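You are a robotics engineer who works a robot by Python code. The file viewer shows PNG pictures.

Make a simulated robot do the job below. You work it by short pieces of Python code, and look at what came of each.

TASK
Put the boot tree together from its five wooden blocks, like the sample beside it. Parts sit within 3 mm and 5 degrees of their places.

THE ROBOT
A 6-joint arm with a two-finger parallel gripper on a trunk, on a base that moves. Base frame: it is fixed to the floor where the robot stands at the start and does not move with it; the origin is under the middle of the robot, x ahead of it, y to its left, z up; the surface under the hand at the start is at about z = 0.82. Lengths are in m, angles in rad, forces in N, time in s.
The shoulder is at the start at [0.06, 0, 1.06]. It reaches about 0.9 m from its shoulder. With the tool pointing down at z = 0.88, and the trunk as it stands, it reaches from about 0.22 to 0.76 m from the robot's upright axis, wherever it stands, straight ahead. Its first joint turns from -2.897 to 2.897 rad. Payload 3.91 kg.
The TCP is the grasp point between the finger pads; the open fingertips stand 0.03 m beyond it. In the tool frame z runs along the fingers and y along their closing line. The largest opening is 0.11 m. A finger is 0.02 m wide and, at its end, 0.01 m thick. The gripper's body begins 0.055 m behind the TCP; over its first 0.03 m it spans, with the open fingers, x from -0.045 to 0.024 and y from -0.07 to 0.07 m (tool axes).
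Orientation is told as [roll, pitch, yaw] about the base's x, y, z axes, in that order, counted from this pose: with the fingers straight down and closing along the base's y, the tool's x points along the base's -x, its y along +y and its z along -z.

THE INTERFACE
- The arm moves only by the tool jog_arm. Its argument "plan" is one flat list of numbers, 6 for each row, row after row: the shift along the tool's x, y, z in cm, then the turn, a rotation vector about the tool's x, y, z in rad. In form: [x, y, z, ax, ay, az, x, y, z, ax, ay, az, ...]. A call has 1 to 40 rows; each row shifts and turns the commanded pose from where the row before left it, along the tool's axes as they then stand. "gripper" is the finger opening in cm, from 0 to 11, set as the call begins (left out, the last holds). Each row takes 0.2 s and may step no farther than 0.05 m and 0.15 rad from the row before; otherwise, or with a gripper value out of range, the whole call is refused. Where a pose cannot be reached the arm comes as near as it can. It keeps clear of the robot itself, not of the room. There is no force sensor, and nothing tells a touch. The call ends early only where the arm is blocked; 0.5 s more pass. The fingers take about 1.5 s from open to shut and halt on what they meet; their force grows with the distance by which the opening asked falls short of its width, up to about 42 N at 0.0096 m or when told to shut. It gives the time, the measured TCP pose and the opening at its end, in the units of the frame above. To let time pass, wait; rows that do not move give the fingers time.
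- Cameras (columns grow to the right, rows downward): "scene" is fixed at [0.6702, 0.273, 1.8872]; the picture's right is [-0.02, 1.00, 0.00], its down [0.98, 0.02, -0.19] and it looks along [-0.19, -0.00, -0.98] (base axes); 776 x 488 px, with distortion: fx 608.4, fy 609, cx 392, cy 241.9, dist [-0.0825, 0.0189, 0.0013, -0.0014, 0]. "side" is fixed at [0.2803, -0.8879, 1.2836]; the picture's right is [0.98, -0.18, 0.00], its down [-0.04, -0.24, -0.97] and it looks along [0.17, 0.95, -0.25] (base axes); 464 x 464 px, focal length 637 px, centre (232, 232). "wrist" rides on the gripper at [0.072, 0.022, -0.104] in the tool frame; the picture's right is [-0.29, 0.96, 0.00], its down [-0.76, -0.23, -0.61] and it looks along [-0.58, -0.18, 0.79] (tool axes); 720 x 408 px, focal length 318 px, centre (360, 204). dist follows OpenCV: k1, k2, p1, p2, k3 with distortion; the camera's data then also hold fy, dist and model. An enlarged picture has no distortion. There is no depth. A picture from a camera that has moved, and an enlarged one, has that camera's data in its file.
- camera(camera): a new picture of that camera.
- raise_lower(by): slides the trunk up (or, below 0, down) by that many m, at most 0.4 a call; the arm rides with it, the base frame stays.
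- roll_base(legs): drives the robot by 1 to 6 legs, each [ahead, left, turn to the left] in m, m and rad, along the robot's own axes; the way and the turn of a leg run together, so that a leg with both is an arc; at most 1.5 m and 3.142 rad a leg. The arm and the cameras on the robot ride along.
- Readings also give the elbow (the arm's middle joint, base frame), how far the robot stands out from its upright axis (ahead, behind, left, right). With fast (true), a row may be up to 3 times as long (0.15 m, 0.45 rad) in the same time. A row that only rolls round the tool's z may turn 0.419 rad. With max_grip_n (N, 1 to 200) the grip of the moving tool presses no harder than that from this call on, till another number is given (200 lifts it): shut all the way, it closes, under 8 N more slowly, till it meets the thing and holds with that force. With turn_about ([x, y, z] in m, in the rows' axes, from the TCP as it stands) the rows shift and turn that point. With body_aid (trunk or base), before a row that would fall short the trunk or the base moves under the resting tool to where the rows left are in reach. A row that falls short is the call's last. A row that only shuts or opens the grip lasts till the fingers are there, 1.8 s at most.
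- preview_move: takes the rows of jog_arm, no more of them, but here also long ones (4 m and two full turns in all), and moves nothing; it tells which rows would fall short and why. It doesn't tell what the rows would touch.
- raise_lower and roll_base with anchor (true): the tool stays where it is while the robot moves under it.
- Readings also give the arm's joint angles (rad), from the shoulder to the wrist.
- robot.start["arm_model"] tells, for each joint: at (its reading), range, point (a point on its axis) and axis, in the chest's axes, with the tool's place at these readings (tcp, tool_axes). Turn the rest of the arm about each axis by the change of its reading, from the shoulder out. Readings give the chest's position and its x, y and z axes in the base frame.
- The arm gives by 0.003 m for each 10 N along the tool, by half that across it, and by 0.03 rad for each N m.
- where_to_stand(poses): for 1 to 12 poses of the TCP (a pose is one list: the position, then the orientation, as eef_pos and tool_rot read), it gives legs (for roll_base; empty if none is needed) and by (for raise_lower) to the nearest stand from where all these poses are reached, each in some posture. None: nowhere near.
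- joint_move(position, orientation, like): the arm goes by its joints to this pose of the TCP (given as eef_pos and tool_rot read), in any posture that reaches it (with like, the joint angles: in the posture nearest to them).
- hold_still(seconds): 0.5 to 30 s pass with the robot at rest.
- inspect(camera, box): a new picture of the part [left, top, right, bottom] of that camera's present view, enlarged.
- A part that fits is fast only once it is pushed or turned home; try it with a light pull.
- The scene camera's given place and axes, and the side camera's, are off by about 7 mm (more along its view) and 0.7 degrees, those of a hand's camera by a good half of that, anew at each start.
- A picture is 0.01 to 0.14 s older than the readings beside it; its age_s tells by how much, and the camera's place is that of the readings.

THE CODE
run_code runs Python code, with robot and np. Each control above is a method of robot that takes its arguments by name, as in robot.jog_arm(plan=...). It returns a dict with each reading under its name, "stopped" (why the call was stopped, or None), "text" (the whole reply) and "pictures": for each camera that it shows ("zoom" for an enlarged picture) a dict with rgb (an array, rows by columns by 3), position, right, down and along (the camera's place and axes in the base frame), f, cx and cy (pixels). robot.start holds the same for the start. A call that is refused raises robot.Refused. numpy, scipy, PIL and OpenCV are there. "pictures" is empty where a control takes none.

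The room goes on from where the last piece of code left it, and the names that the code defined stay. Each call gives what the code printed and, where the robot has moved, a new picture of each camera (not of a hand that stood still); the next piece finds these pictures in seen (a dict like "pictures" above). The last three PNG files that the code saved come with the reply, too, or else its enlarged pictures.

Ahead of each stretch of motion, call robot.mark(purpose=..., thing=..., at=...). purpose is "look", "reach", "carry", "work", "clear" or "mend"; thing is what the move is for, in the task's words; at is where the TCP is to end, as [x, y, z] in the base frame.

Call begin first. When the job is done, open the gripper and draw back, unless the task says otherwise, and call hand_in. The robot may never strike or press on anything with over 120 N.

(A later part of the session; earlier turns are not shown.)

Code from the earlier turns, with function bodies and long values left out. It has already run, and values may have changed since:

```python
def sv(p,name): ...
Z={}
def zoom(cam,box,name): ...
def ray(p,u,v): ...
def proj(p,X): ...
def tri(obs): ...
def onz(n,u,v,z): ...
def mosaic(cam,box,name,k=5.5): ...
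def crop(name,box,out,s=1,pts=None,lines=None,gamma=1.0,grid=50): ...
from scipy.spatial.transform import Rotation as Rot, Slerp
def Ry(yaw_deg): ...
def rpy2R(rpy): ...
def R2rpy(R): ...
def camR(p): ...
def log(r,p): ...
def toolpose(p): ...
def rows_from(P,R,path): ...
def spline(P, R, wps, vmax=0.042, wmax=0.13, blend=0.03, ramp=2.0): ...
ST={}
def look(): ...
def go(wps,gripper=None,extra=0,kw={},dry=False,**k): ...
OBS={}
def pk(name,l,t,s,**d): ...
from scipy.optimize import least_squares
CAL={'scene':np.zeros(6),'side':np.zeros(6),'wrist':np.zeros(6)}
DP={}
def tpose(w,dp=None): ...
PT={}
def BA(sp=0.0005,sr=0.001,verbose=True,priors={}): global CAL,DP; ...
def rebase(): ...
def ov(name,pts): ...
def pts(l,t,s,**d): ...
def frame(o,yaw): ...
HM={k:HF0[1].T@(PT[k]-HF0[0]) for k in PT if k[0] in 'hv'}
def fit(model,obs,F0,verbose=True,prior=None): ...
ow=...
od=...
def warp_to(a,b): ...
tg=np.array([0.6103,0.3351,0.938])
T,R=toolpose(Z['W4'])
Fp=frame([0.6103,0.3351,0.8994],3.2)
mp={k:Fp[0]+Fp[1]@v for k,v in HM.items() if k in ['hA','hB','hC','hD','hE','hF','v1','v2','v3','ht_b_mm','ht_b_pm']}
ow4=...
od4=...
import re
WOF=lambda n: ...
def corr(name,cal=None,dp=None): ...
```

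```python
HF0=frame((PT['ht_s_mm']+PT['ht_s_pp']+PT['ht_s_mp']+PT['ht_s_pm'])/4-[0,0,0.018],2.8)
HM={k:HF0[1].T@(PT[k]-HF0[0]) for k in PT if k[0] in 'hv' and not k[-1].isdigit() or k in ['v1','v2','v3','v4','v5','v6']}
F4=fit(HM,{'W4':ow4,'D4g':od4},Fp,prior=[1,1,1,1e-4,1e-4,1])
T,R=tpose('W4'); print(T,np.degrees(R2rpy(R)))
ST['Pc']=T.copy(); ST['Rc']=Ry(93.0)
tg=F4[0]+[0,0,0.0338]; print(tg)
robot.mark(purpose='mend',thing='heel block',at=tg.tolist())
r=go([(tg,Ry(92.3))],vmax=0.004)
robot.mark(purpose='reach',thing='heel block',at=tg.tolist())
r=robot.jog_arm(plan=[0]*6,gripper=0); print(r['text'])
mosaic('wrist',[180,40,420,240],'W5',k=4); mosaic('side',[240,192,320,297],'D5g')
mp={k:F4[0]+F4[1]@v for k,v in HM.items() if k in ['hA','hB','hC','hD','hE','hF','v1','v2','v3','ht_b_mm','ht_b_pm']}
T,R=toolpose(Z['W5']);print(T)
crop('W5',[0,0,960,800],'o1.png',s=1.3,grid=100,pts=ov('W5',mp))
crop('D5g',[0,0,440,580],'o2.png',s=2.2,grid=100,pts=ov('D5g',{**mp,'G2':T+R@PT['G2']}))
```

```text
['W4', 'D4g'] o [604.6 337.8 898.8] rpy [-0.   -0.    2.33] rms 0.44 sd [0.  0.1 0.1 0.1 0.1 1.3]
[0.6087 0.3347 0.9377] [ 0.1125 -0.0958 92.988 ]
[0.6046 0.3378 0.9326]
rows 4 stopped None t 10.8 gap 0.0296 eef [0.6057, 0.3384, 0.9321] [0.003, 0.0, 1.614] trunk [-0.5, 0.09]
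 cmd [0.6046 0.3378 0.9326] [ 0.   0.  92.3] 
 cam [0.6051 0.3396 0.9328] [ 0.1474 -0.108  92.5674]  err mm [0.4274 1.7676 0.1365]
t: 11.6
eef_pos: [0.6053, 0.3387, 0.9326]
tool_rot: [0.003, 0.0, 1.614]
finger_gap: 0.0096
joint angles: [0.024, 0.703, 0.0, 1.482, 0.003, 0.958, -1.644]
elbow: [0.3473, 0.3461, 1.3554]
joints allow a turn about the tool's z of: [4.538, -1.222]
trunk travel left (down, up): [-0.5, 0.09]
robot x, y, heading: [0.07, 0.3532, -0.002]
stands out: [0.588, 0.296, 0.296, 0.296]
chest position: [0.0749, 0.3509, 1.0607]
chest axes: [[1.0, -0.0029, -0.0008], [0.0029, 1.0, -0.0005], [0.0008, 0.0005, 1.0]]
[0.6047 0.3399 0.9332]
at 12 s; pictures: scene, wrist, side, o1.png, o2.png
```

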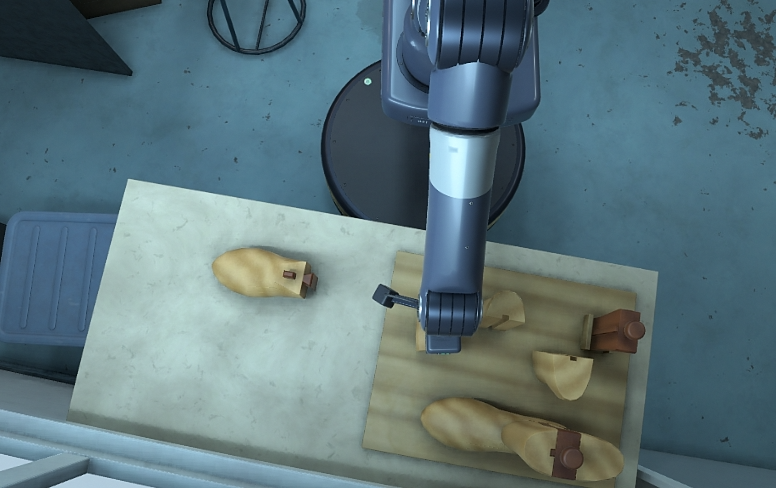

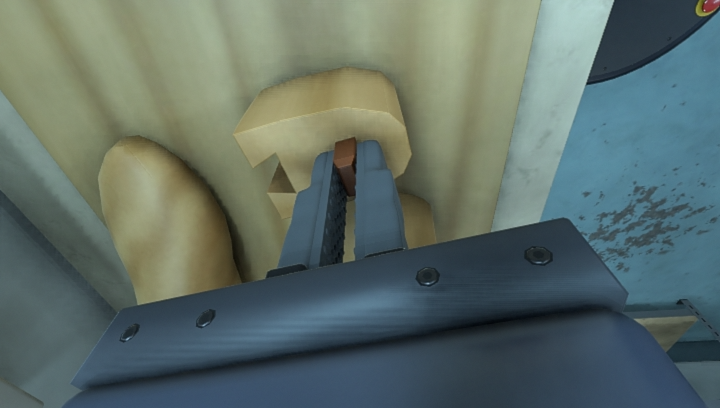

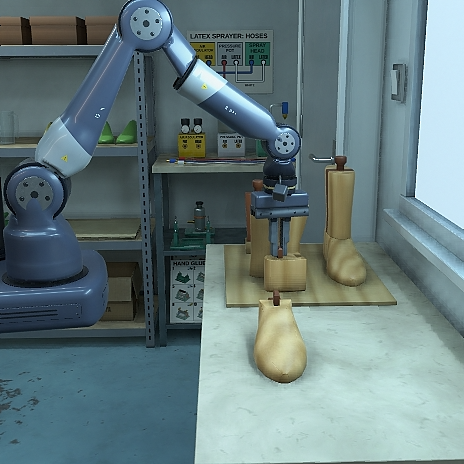

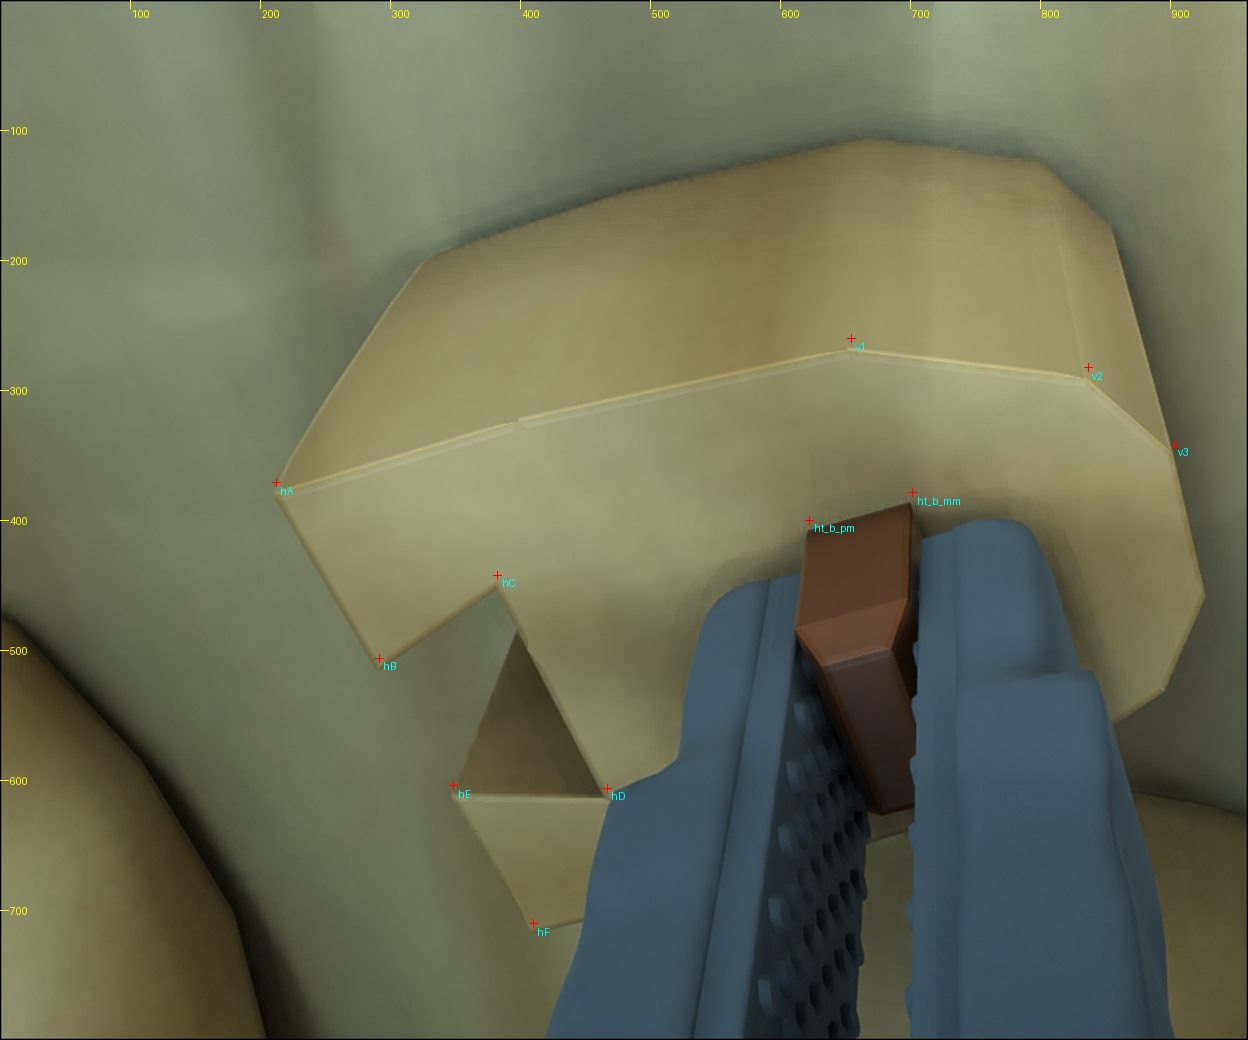

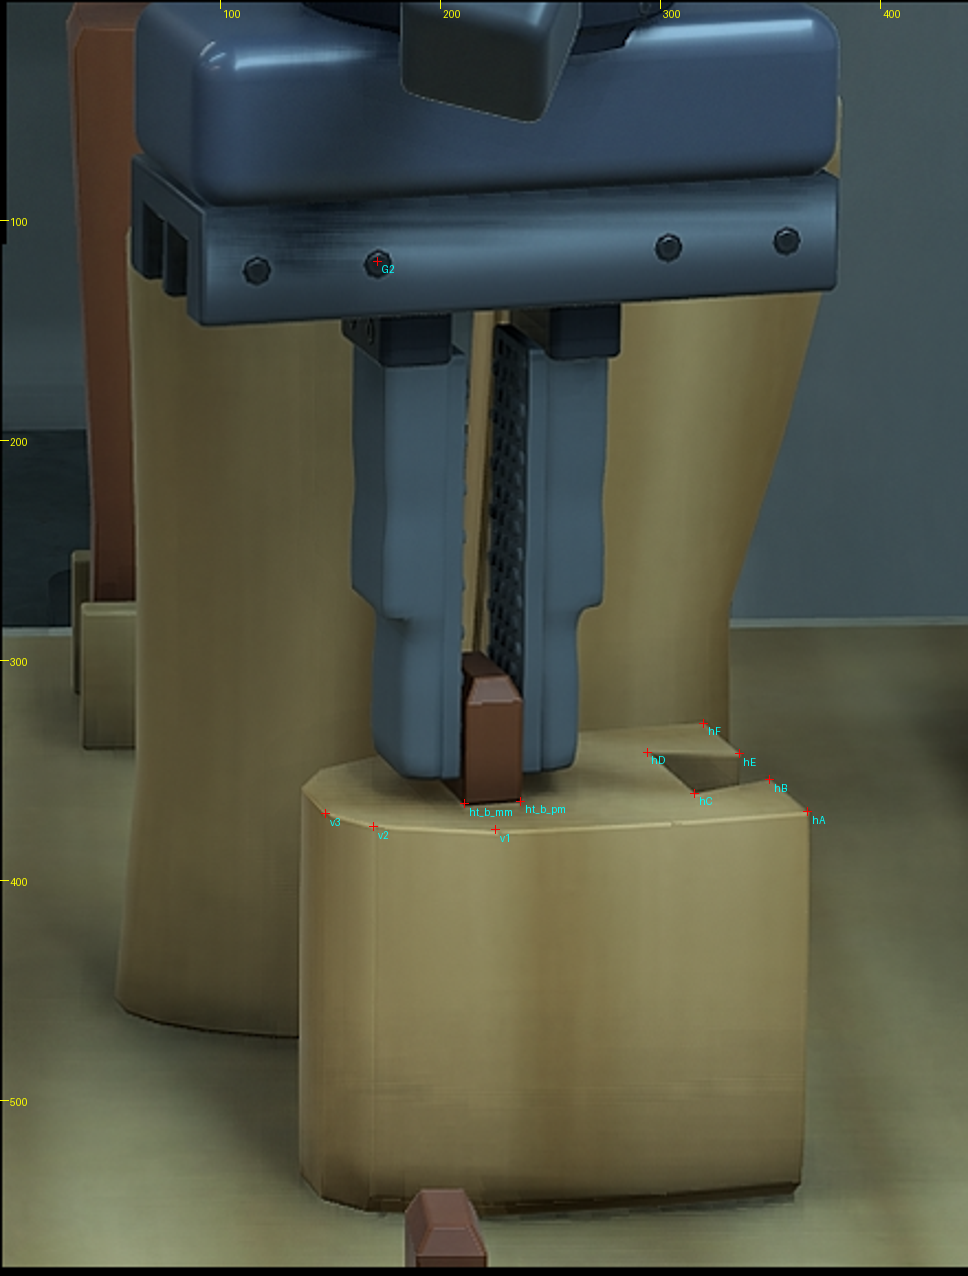

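```python
fy=80.6
ax=np.array([np.cos(np.radians(fy)),np.sin(np.radians(fy)),0]); lat=np.array([ax[1],-ax[0],0])
FF0=frame((PT['fA']+PT['fB'])/2,fy)  # foot frame: middle of the rear top edge, x toward the heel
FM={k:FF0[1].T@(PT[k]-FF0[0]) for k in PT if k[0]=='f' or k[:2]=='dt'}
for k in FM: print(k,(FM[k]*1000).round(1))
tg=FF0[0]+ax*0.0511+[0,0,0.070+0.010+0.0338]; print(tg)
P=ST['Pc']
robot.mark(purpose='carry',thing='heel block',at=tg.tolist())
mid=P*0.45+tg*0.55; mid[2]=tg[2]+0.004
r=go([(P+[0,0,0.03],Ry(92.3)),(mid,Ry(30)),(tg,Ry(fy-90))],vmax=0.025,wmax=0.14,blend=0.02,ramp=3)
mosaic('wrist',[180,20,460,260],'W6',k=4); mosaic('side',[235,200,320,345],'D6g')
crop('W6',[0,0,1120,960],'o1.png',s=1.2,grid=100)
crop('D6g',[0,200,460,800],'o2.png',s=2.2,grid=100)
```

```text
fA [ 0.  27.4  0.1]
fB [ -0.  -27.4  -0.1]
ft_b_mp [-12.1   5.    0.5]
ft_b_pp [-12.3  -4.8   0.1]
ft_b_mm [-29.7   4.9   0.4]
ft_s_mp [-12.2   4.7  18. ]
ft_s_pp [-12.1  -4.8  18.1]
ft_s_mm [-29.8   4.9  18.3]
ft_t_mp [-14.1   3.   22.2]
ft_t_mm [-27.9   2.8  21.7]
ft_t_pm [-27.9  -2.9  21.9]
ft_t_pp [-14.2  -2.7  22.4]
dt_s_m [15.  11.7 -5.1]
dt_s_p [ 14.9 -11.7  -4.6]
dt_t_m [13.  10.  -0.9]
dt_t_p [12.9 -9.9 -1. ]
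dt_b_m [ 14.8  12.  -68.4]
dt_b_p [ 14.9 -11.8 -68.5]
ft_s_pm [-29.9  -4.9  18.2]
[0.5502 0.1721 1.0036]
rows 17 stopped None t 15.5 gap 0.0095 eef [0.5515, 0.1734, 1.0042] [-0.002, 0.006, -0.162] trunk [-0.5, 0.09]
 cmd [0.5502 0.1721 1.0036] [ 0.   0.  -9.4] 
 cam [0.5508 0.1735 1.0033] [-0.1904  0.225  -9.2266]  err mm [ 0.6054  1.3499 -0.3098]
at 15 s; pictures: scene, wrist, side, o1.png, o2.png
```

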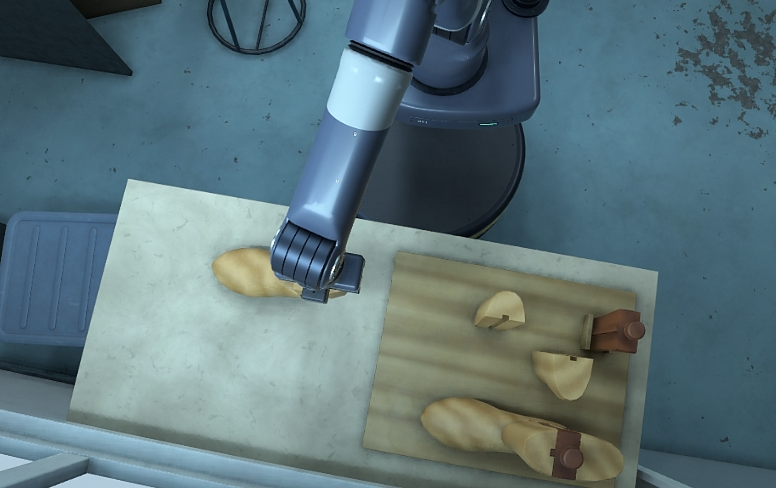

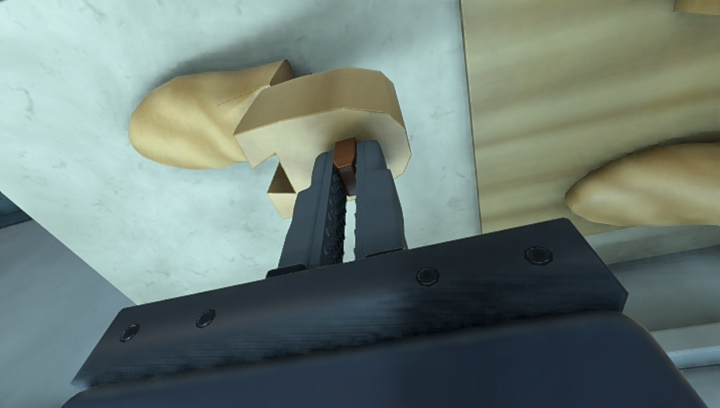

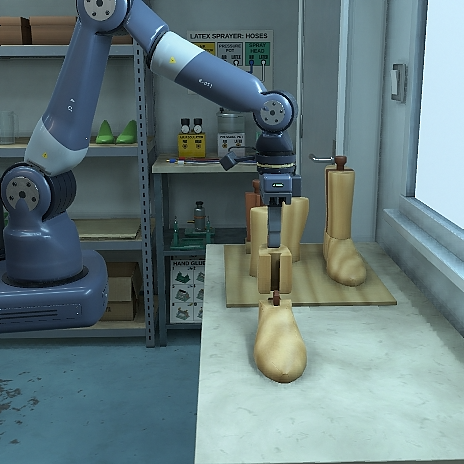

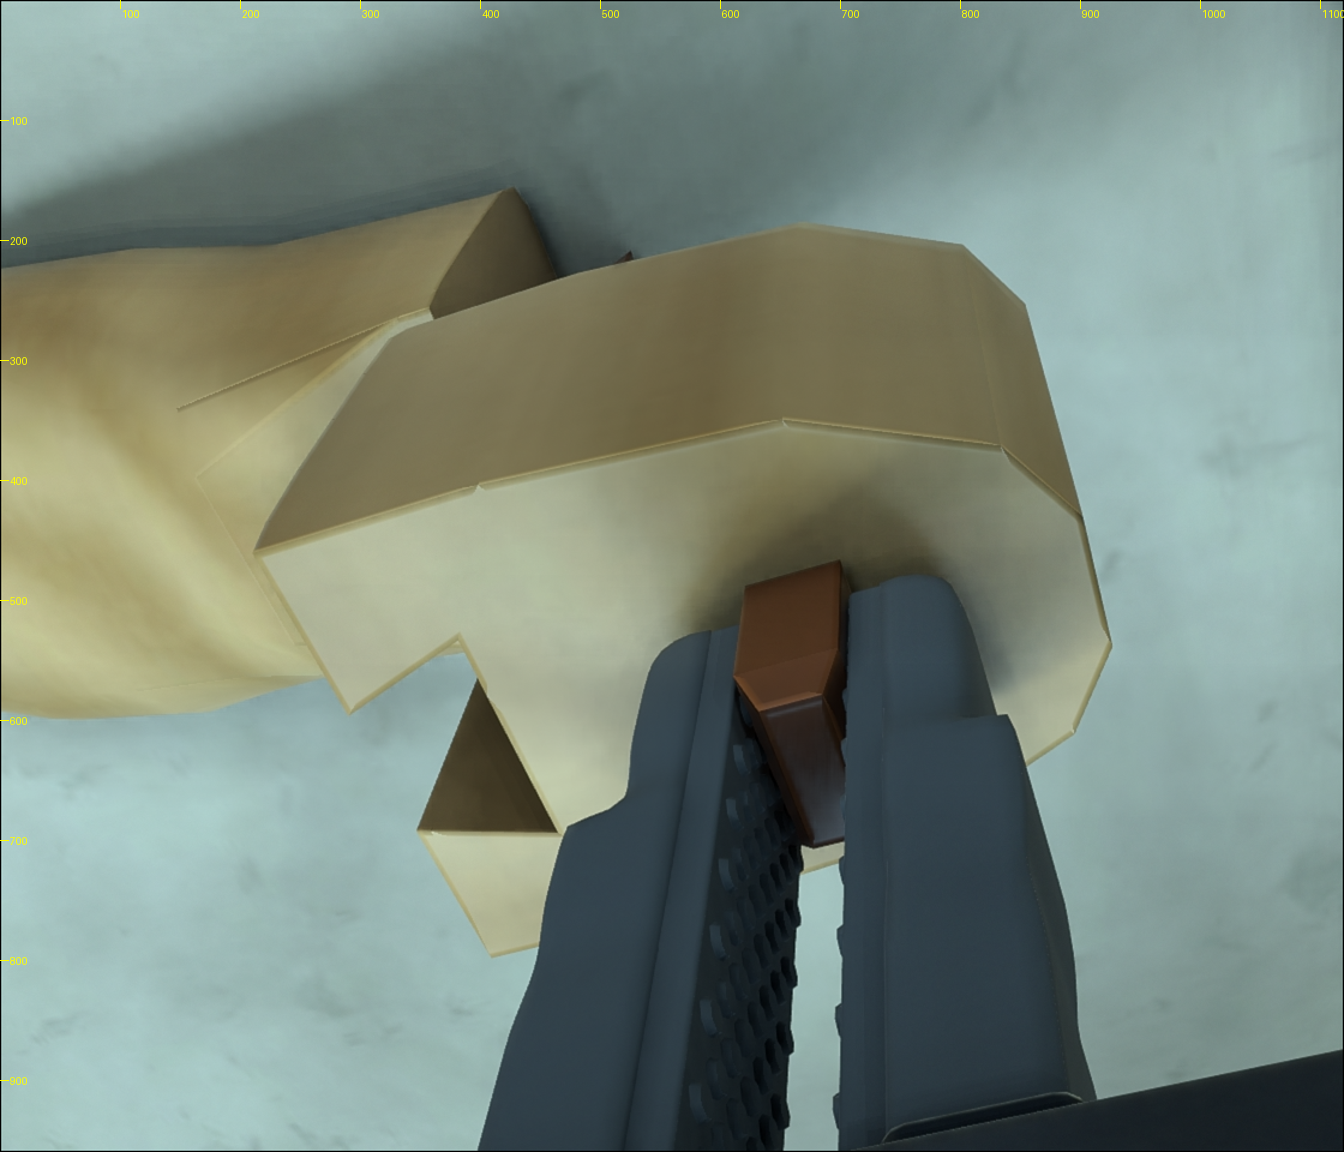

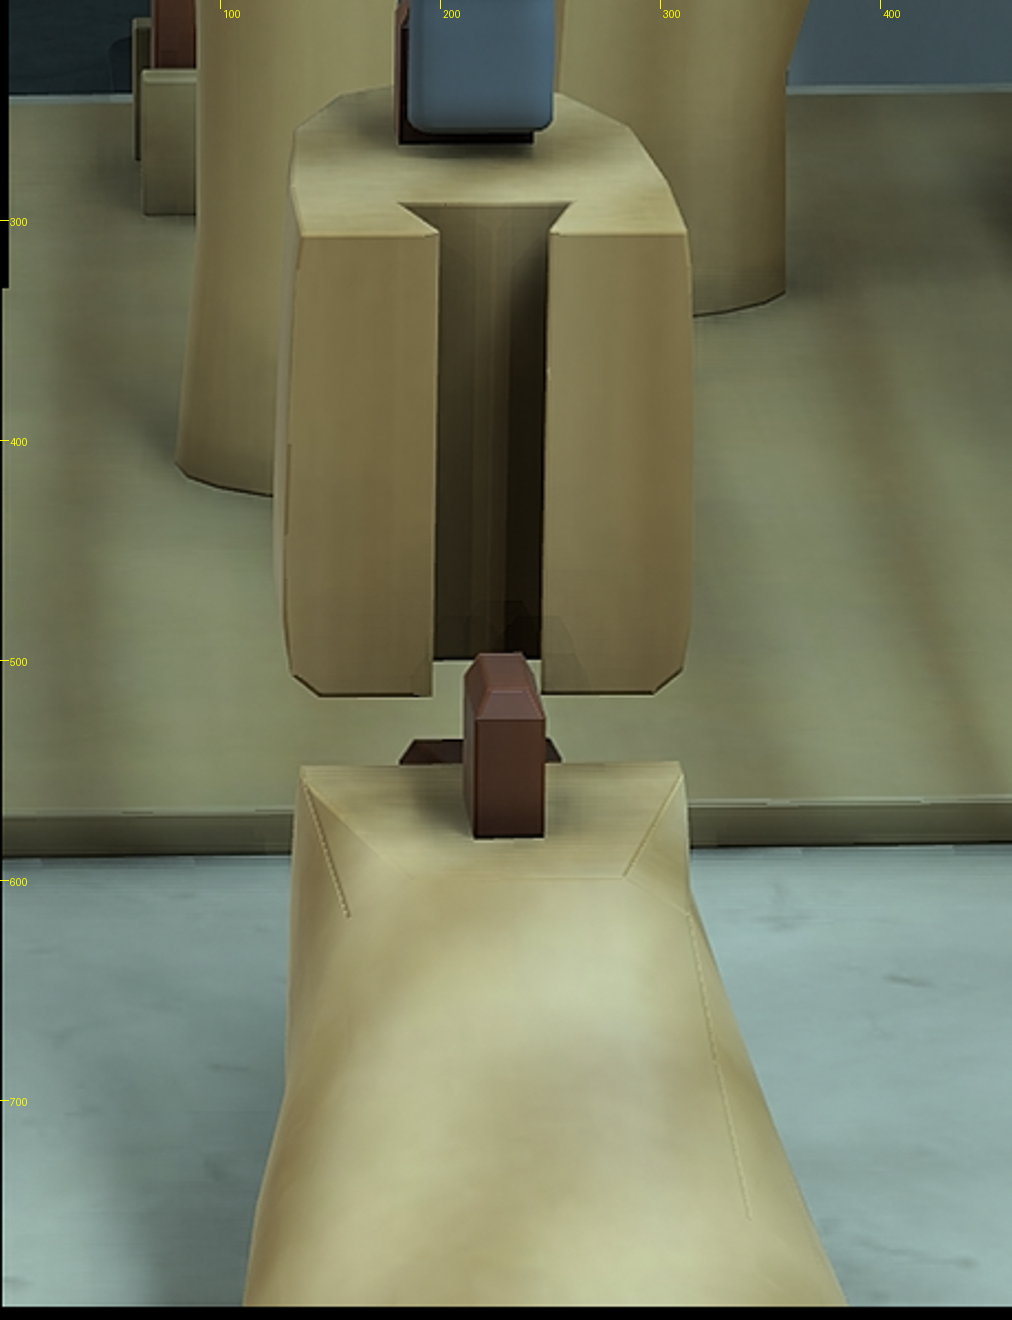

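```python
pk('W0',1000,230,3.5,fS=(143,510),fT=(152,621)); pk('W1',0,450,1.5,fS=(571,401),fT=(581,459)); pk('S0',400,120,3,fS=(338,232),fT=(311,304)); pk('D0',290,520,3,fS=(180,1190))
for k in ('fS','fT'):
    PT[k],e=tri([(corr(n),*uv) for (n,kk),uv in OBS.items() if kk==k]); print(k,PT[k],e); FM[k]=FF0[1].T@(PT[k]-FF0[0])
HM.update(hB0=np.array([.0504,-.008,-.070]),hE0=np.array([.0504,.008,-.070]))
def joint(w,bodies,obs,sp=0.001,sr=0.002,verbose=True):
    # bodies: name->(model,F0,prior sd(6)); obs: view->{key:uv}; keys not in a model come from PT
    names=list(bodies)
    def unp(x):
        Fs={b:(bodies[b][1][0]+x[6+6*i:9+6*i],Rot.from_rotvec(x[9+6*i:12+6*i]).as_matrix()@bodies[b][1][1]) for i,b in enumerate(names)}
        return {**DP,w:x[:6]},Fs
    def res(x,rep=False):
        dp,Fs=unp(x); e=[]
        for n in obs:
            c=corr(n,None,dp); ee={}
            for k,uv in obs[n].items():
                b=[b for b in names if k in bodies[b][0]]
                if b: X=Fs[b[0]][0]+Fs[b[0]][1]@bodies[b[0]][0][k]
                elif k[0]=='G': T,R=tpose(w,dp); X=T+R@PT[k]
                else: X=PT[k]
                ee[k]=proj(c,X)-uv; e.append(ee[k])
            if rep: print(n,'rms',np.sqrt(np.mean(np.square(list(ee.values())))).round(2),{k:v.round(1).tolist() for k,v in ee.items() if abs(v).max()>1.8})
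        e+=[x[:3]/sp,x[3:6]/sr]+[x[6+6*i:12+6*i]/np.array(bodies[b][2]) for i,b in enumerate(names)]
        return np.concatenate(e)
    s=least_squares(res,np.zeros(6+6*len(names)),x_scale=1e-3,loss='soft_l1',f_scale=2)
    dp,Fs=unp(s.x); DP[w]=dp[w]; sd=1000*np.sqrt(np.diag(np.linalg.pinv(s.jac.T@s.jac)))
    if verbose:
        res(s.x,True); T,R=tpose(w); print('tool',(T*1000).round(1),np.degrees(R2rpy(R)).round(2),'dp',(1000*dp[w]).round(1),'sd',sd[:6].round(1))
        for i,b in enumerate(names): print(b,(Fs[b][0]*1000).round(1),Rot.from_matrix(Fs[b][1]).as_euler('xyz',degrees=True).round(2),'sd',sd[6+6*i:12+6*i].round(1))
    return Fs
FREE=[.05]*3+[.3]*3; FLAT=[.01,.01,1e-4,1e-4,1e-4,.1]; FIX=[1e-5]*6
o6={'W6':pts(0,0,1.2,hA=(254,552),hB=(350,714),hC=(459,635),hD=(562,834),hE=(417,830),hF=(491,957),ht_b_pm=(746,586),ht_b_mm=(840,560),ht_s_pm=(734,677),ht_s_mm=(838,650),v1=(783,420),v2=(1003,446),v3=(1082,517),v4=(1112,644),v5=(1074,734),fA=(429,309),dt_b_m=(631,251),fS=(177,409),fT=(197,476)),
 'D6g':pts(0,200,2.2,hA=(301,237),hB=(439,235),hC=(398,203),hD=(573,201),hE=(550,233),hF=(686,233),hB0=(432,696),hE0=(542,694),ht_b_pm=(399,145),ht_b_pp=(534,143),fA=(301,766),fB=(681,762))}
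HM['ht_b_pp']=np.array([.005,.01,0])
Fs=joint('W6',{'heel':(HM,frame(tg-[0,0,.0338],fy-180),FREE)},o6)
def rel(F,G): return (1000*G[1].T@(F[0]-G[0])).round(2),Rot.from_matrix(G[1].T@F[1]).as_euler('xyz',degrees=True).round(2)
H=Fs['heel']; print(rel(H,FF0))
for nm,v in dict(mouth_bot=[.0504,0,-.07],mouth_top=[.0504,0,0],back_bot=[.0351,0,-.07]).items(): print(nm,(1000*FF0[1].T@(H[0]+H[1]@v-FF0[0])).round(2))
```

```text
fS [0.5113 0.0812 0.8847] [np.float64(0.1), np.float64(0.2), np.float64(0.2), np.float64(0.1)]
fT [0.5198 0.0797 0.8902] [np.float64(0.1), np.float64(0.1), np.float64(0.1)]
W6 rms 0.75 {}
D6g rms 0.55 {}
tool [ 551.5  173.1 1003.5] [-0.21  0.19 -9.18] dp [ 0.7 -0.4  0.3 -0.5 -0.5  0.9] sd [0.2 0.3 0.2 1.7 1.3 1.6]
heel [550.  172.9 969.6] [ -0.23  -0.24 -99.32] sd [0.1 0.2 0.2 2.7 2.5 2.1]
(array([51.83,  0.31, 79.8 ]), array([  -0.23,   -0.24, -179.92]))
mouth_bot [ 1.14  0.52 10.01]
mouth_top [ 1.43  0.24 80.01]
back_bot [16.44  0.54  9.95]
at 15 s; pictures: none, as the robot has not moved
```

```python
def nudge(d,rot=None,about=None,**k):
    R=ST['Rc']; P=ST['Pc']+np.array(d)
    if rot is not None:
        Q=Rot.from_rotvec(rot).as_matrix(); R=Q@R
        if about is not None: P=P+(Q-np.eye(3))@(-np.array(about))
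    return P,R
c=FF0[1]@np.array([-0.0005,-0.0004,0])
end=ST['Pc']+c+[0,0,-0.0797]
robot.mark(purpose='carry',thing='heel block',at=end.tolist())
r=go([nudge(c+[0,0,-0.006]),nudge(c+[0,0,-0.020])],vmax=0.005,blend=0.002)
mosaic('wrist',[180,20,460,260],'W7',k=4); mosaic('side',[235,240,320,330],'D7g')
mp={k:H[0]+c+[0,0,-0.02]+H[1]@v for k,v in HM.items() if k in o6['W6'] or k in o6['D6g']}
mp.update({k:PT[k] for k in ('fA','fB','fS','fT','ft_s_mm','ft_s_pm')})
crop('W7',[0,0,1120,960],'o1.png',s=1.2,grid=100,pts=ov('W7',mp))
crop('D7g',[0,0,460,480],'o2.png',s=2.2,grid=100,pts=ov('D7g',mp))
```

```text
rows 7 stopped None t 17.1 gap 0.0095 eef [0.5508, 0.1727, 0.9839] [-0.001, 0.006, -0.16] trunk [-0.5, 0.09]
 cmd [0.5505 0.1716 0.9836] [ 0.   0.  -9.4] 
 cam [0.5516 0.1717 0.9831] [-0.1673  0.2805 -9.159 ]  err mm [ 1.1384  0.1457 -0.4883]
at 17 s; pictures: scene, wrist, side, o1.png, o2.png
```

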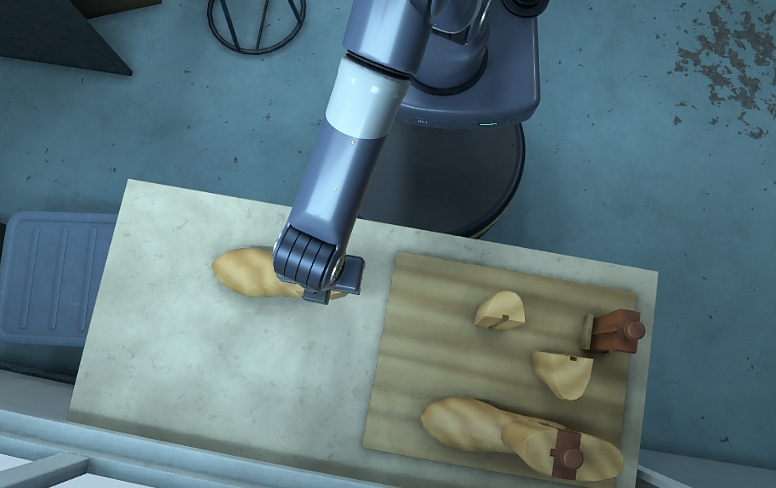

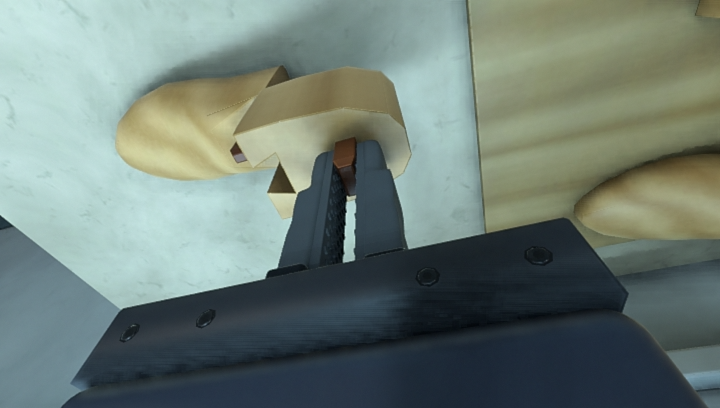

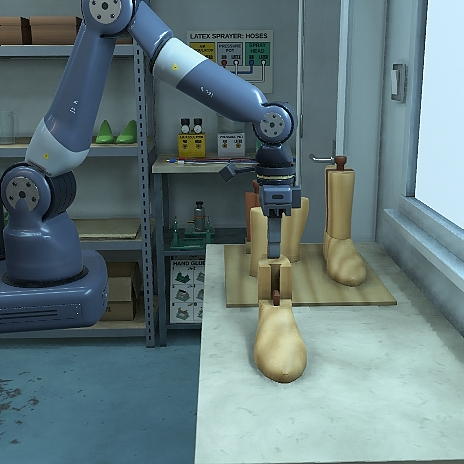

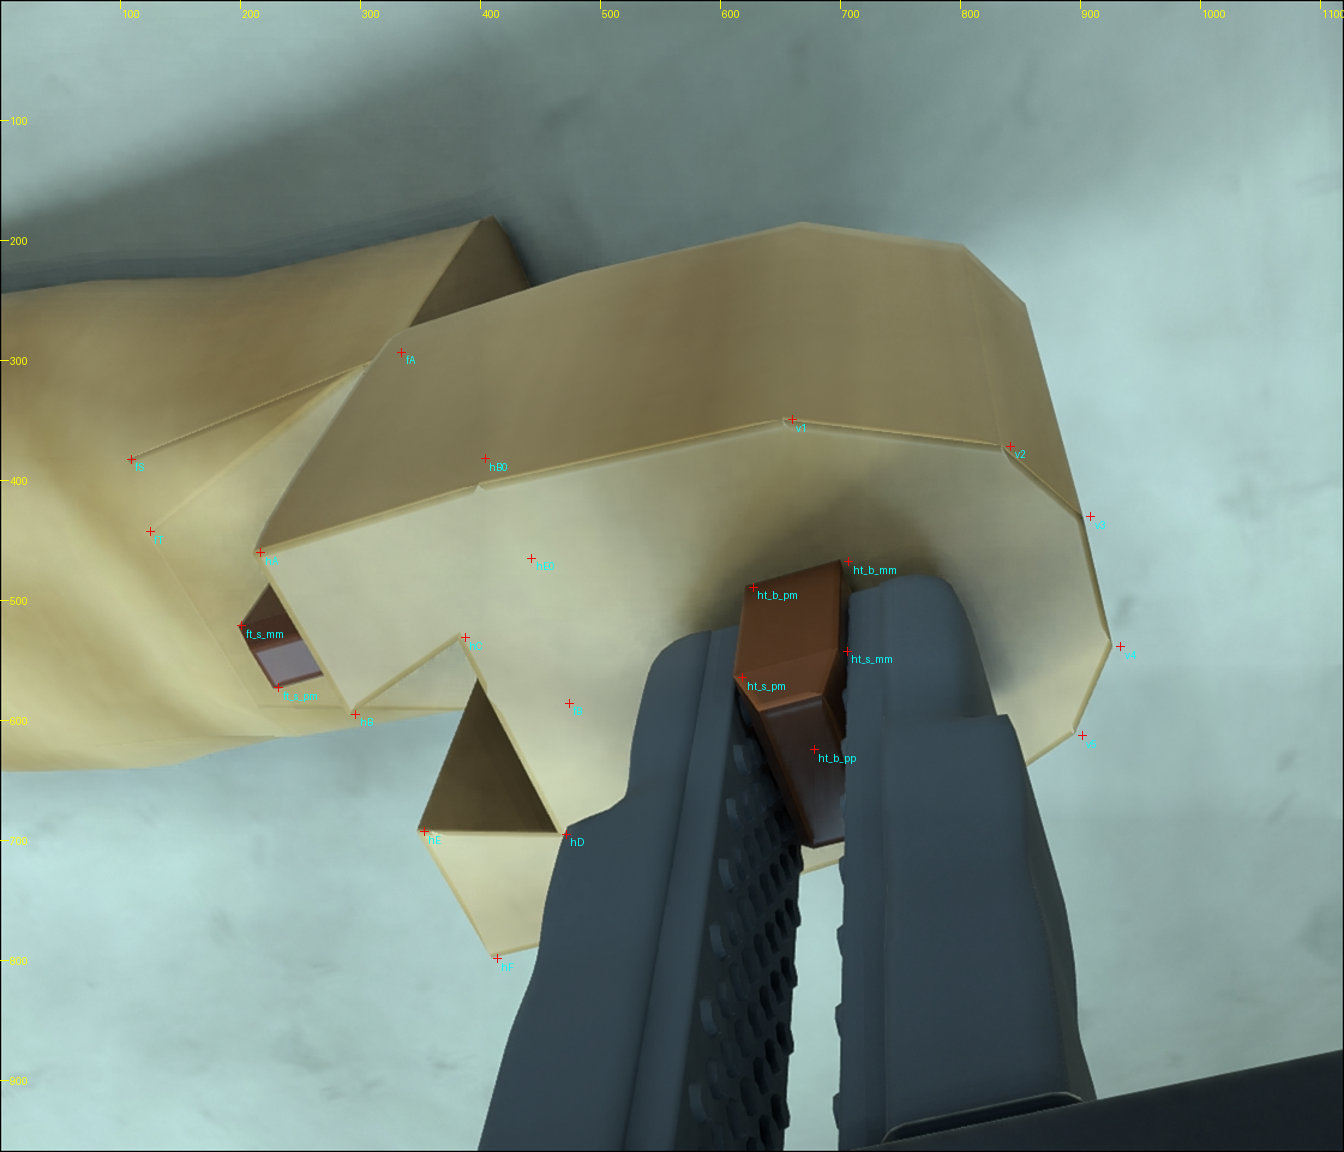

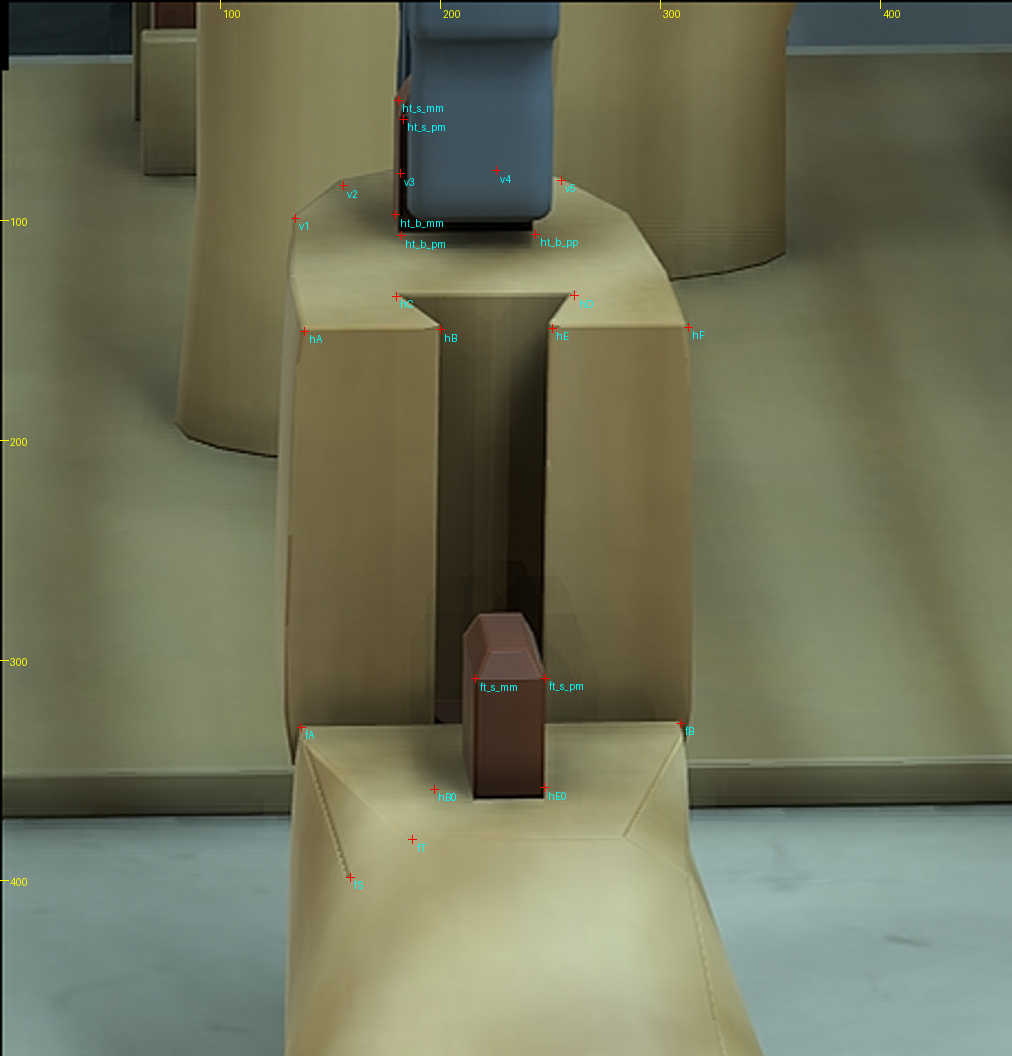

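```python
r=go([nudge([0,0,-0.0602])],vmax=0.008,ramp=3)
mosaic('wrist',[130,40,460,280],'W8',k=4); mosaic('side',[235,255,320,340],'D8g')
mp={k:H[0]+c+[0,0,-0.0797]+H[1]@v for k,v in HM.items() if k in ['hA','hB','hC','hD','hE','hF','v1','v2','v3','ht_b_pm']}
mp.update({k:PT[k] for k in ('fA','fB','fS','fT','ft_s_mm','ft_s_pm')})
crop('W8',[0,0,1320,960],'o1.png',s=1.1,grid=100,pts=ov('W8',mp))
crop('D8g',[0,0,460,460],'o2.png',s=2.2,grid=100,pts=ov('D8g',mp))
```

```text
rows 11 stopped None t 19.5 gap 0.0095 eef [0.5521, 0.1713, 0.9253] [-0.001, 0.005, -0.16] trunk [-0.5, 0.09]
 cmd [0.5505 0.1716 0.9234] [ 0.   0.  -9.4] 
 cam [0.5509 0.1726 0.924 ] [-0.0315  0.2096 -9.1269]  err mm [0.4231 1.0066 0.6493]
at 20 s; pictures: scene, wrist, side, o1.png, o2.png
```

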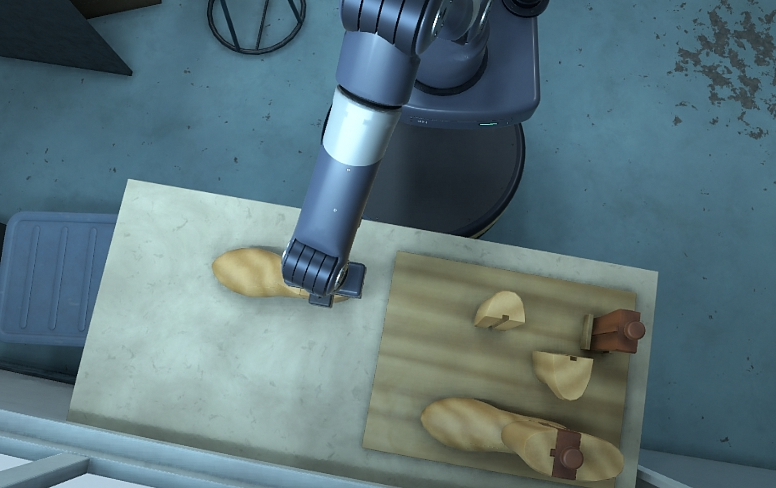

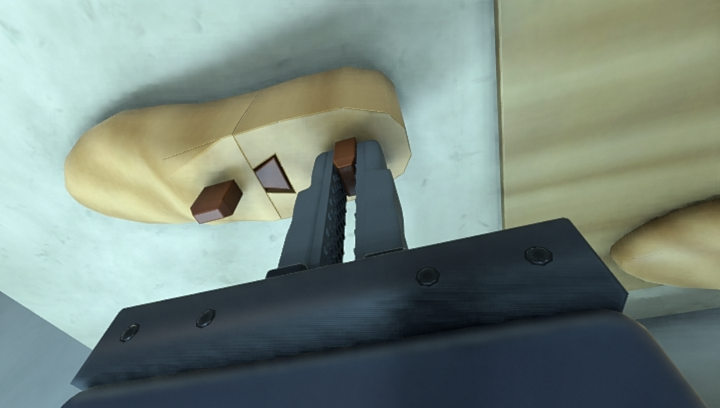

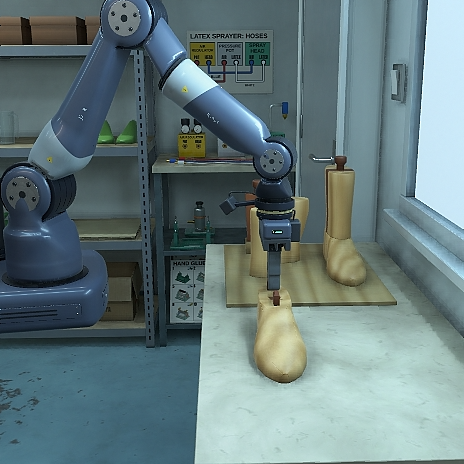

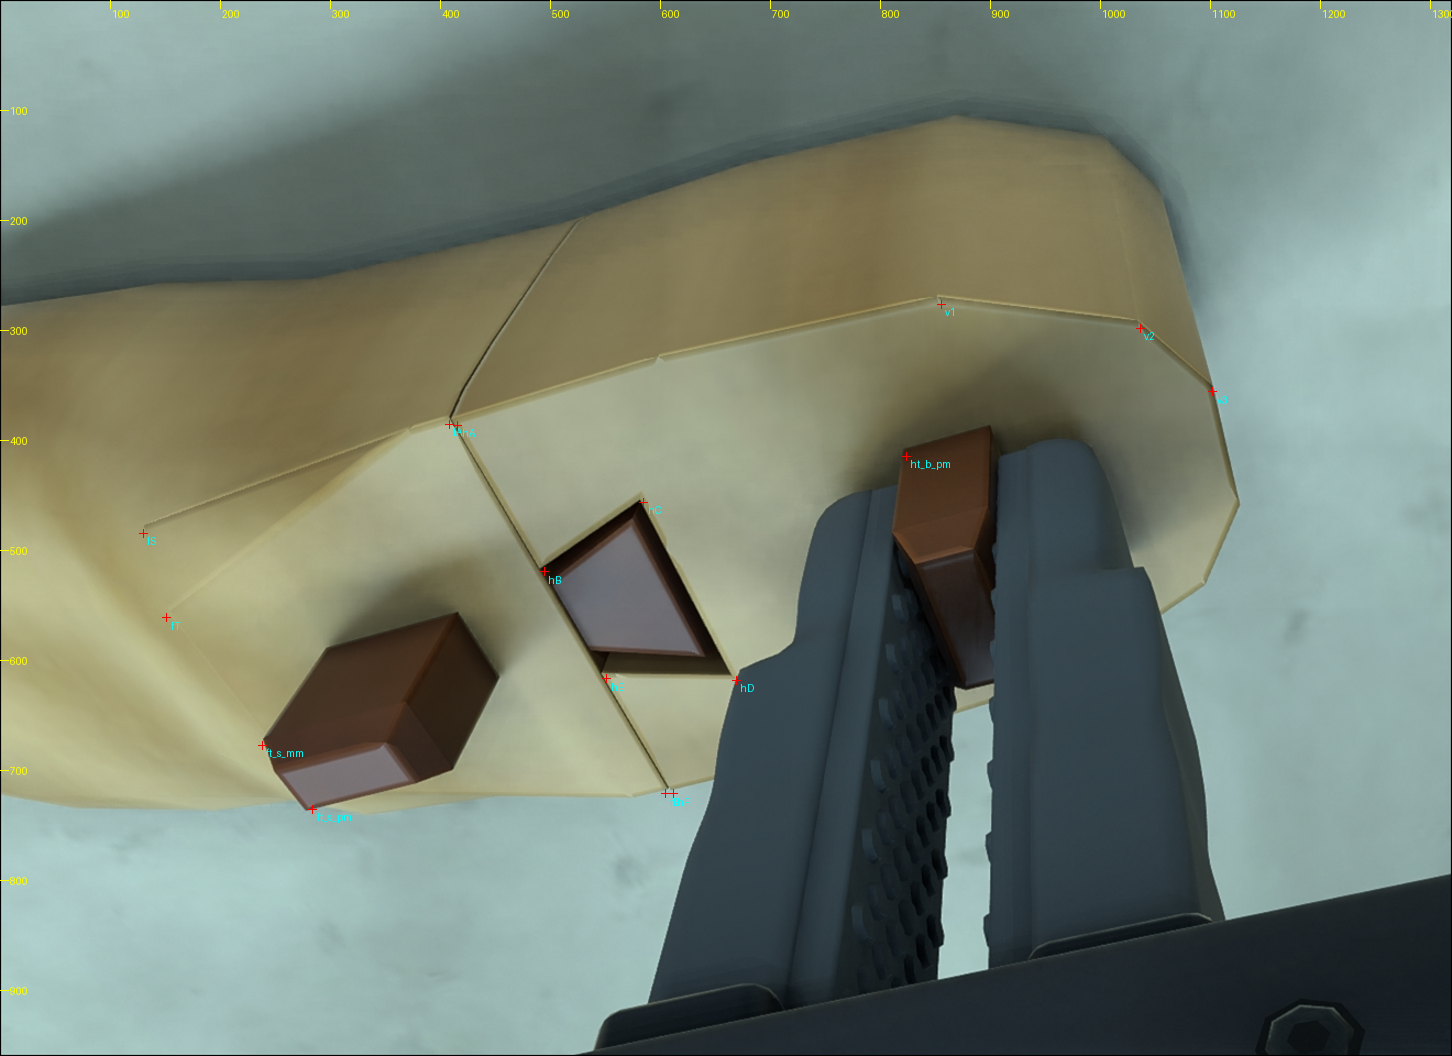

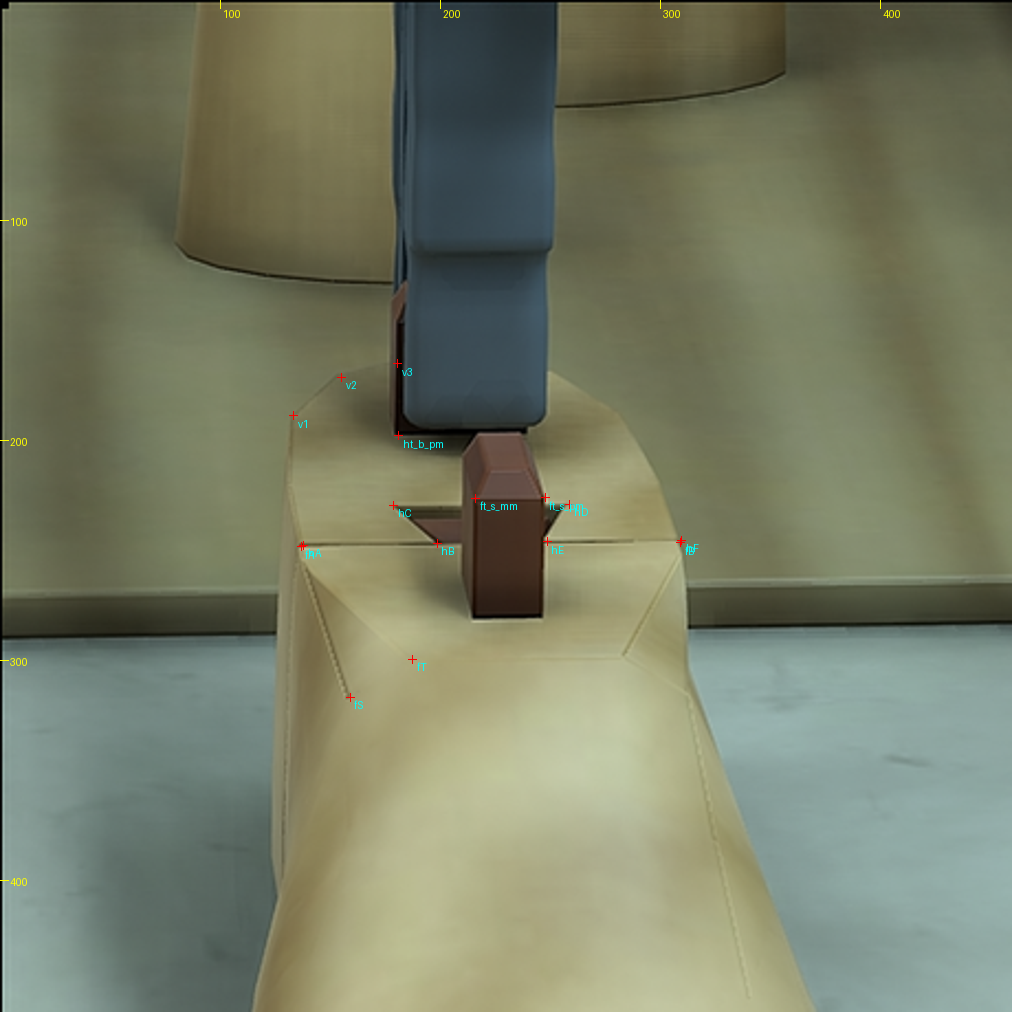

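```python
crop('S0',[1690,1030,2110,1260],'o1.png',s=3.4,grid=100,gamma=0.7)
crop('D0',[660,420,920,800],'o2.png',s=3,grid=100,gamma=0.8)
for k,uv in (('fU',pts(400,120,3,a=(254,590))['a']),):
    PT[k]=onz(corr('S0'),*uv,0.8899); FM[k]=FF0[1].T@(PT[k]-FF0[0])
for k in ('fS','fT','fU'): print(k,FM[k]*1000)
SF=frame((PT['mA']+PT['mB'])/2,80.96)
for k,uv in pts(1680,1000,1.8,fS=(83,102),fA=(372,134),fU=(56,350)).items():
    X=onz(corr('S0'),*uv,0.8979+FM[k][2]); print(k,X,1000*SF[1].T@(X-SF[0]),' -> joint at',1000*(SF[1].T@(X-SF[0])-FM[k]))
for k in 'mA mB mC mD'.split(): print(k,1000*SF[1].T@(PT[k]-SF[0]))
crop('D0',[230,320,620,760],'o3.png',s=2.6,grid=100)
```

```text
fS [-44.9913  23.4762  -5.0819]
fT [-45.0803  14.8166   0.4183]
fU [-44.5167 -14.8111   0.1021]
fS [0.7601 0.4484 0.8928] [ -44.2895   23.8865 -154.9822]  -> joint at [   0.7019    0.4102 -149.9003]
fA [0.7638 0.4939 0.898 ] [   1.1372   27.3276 -149.775 ]  -> joint at [   1.1073   -0.0926 -149.9003]
fU [0.7979 0.4425 0.898 ] [ -44.2449  -14.3628 -149.7982]  -> joint at [   0.2718    0.4483 -149.9003]
mA [-0.033  29.3215  0.1465]
mB [  0.033  -29.3215  -0.1465]
mC [31.9238 29.211  -0.2798]
mD [ 31.7037 -29.6792  -0.327 ]
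at 20 s; pictures: o1.png, o2.png, o3.png
```

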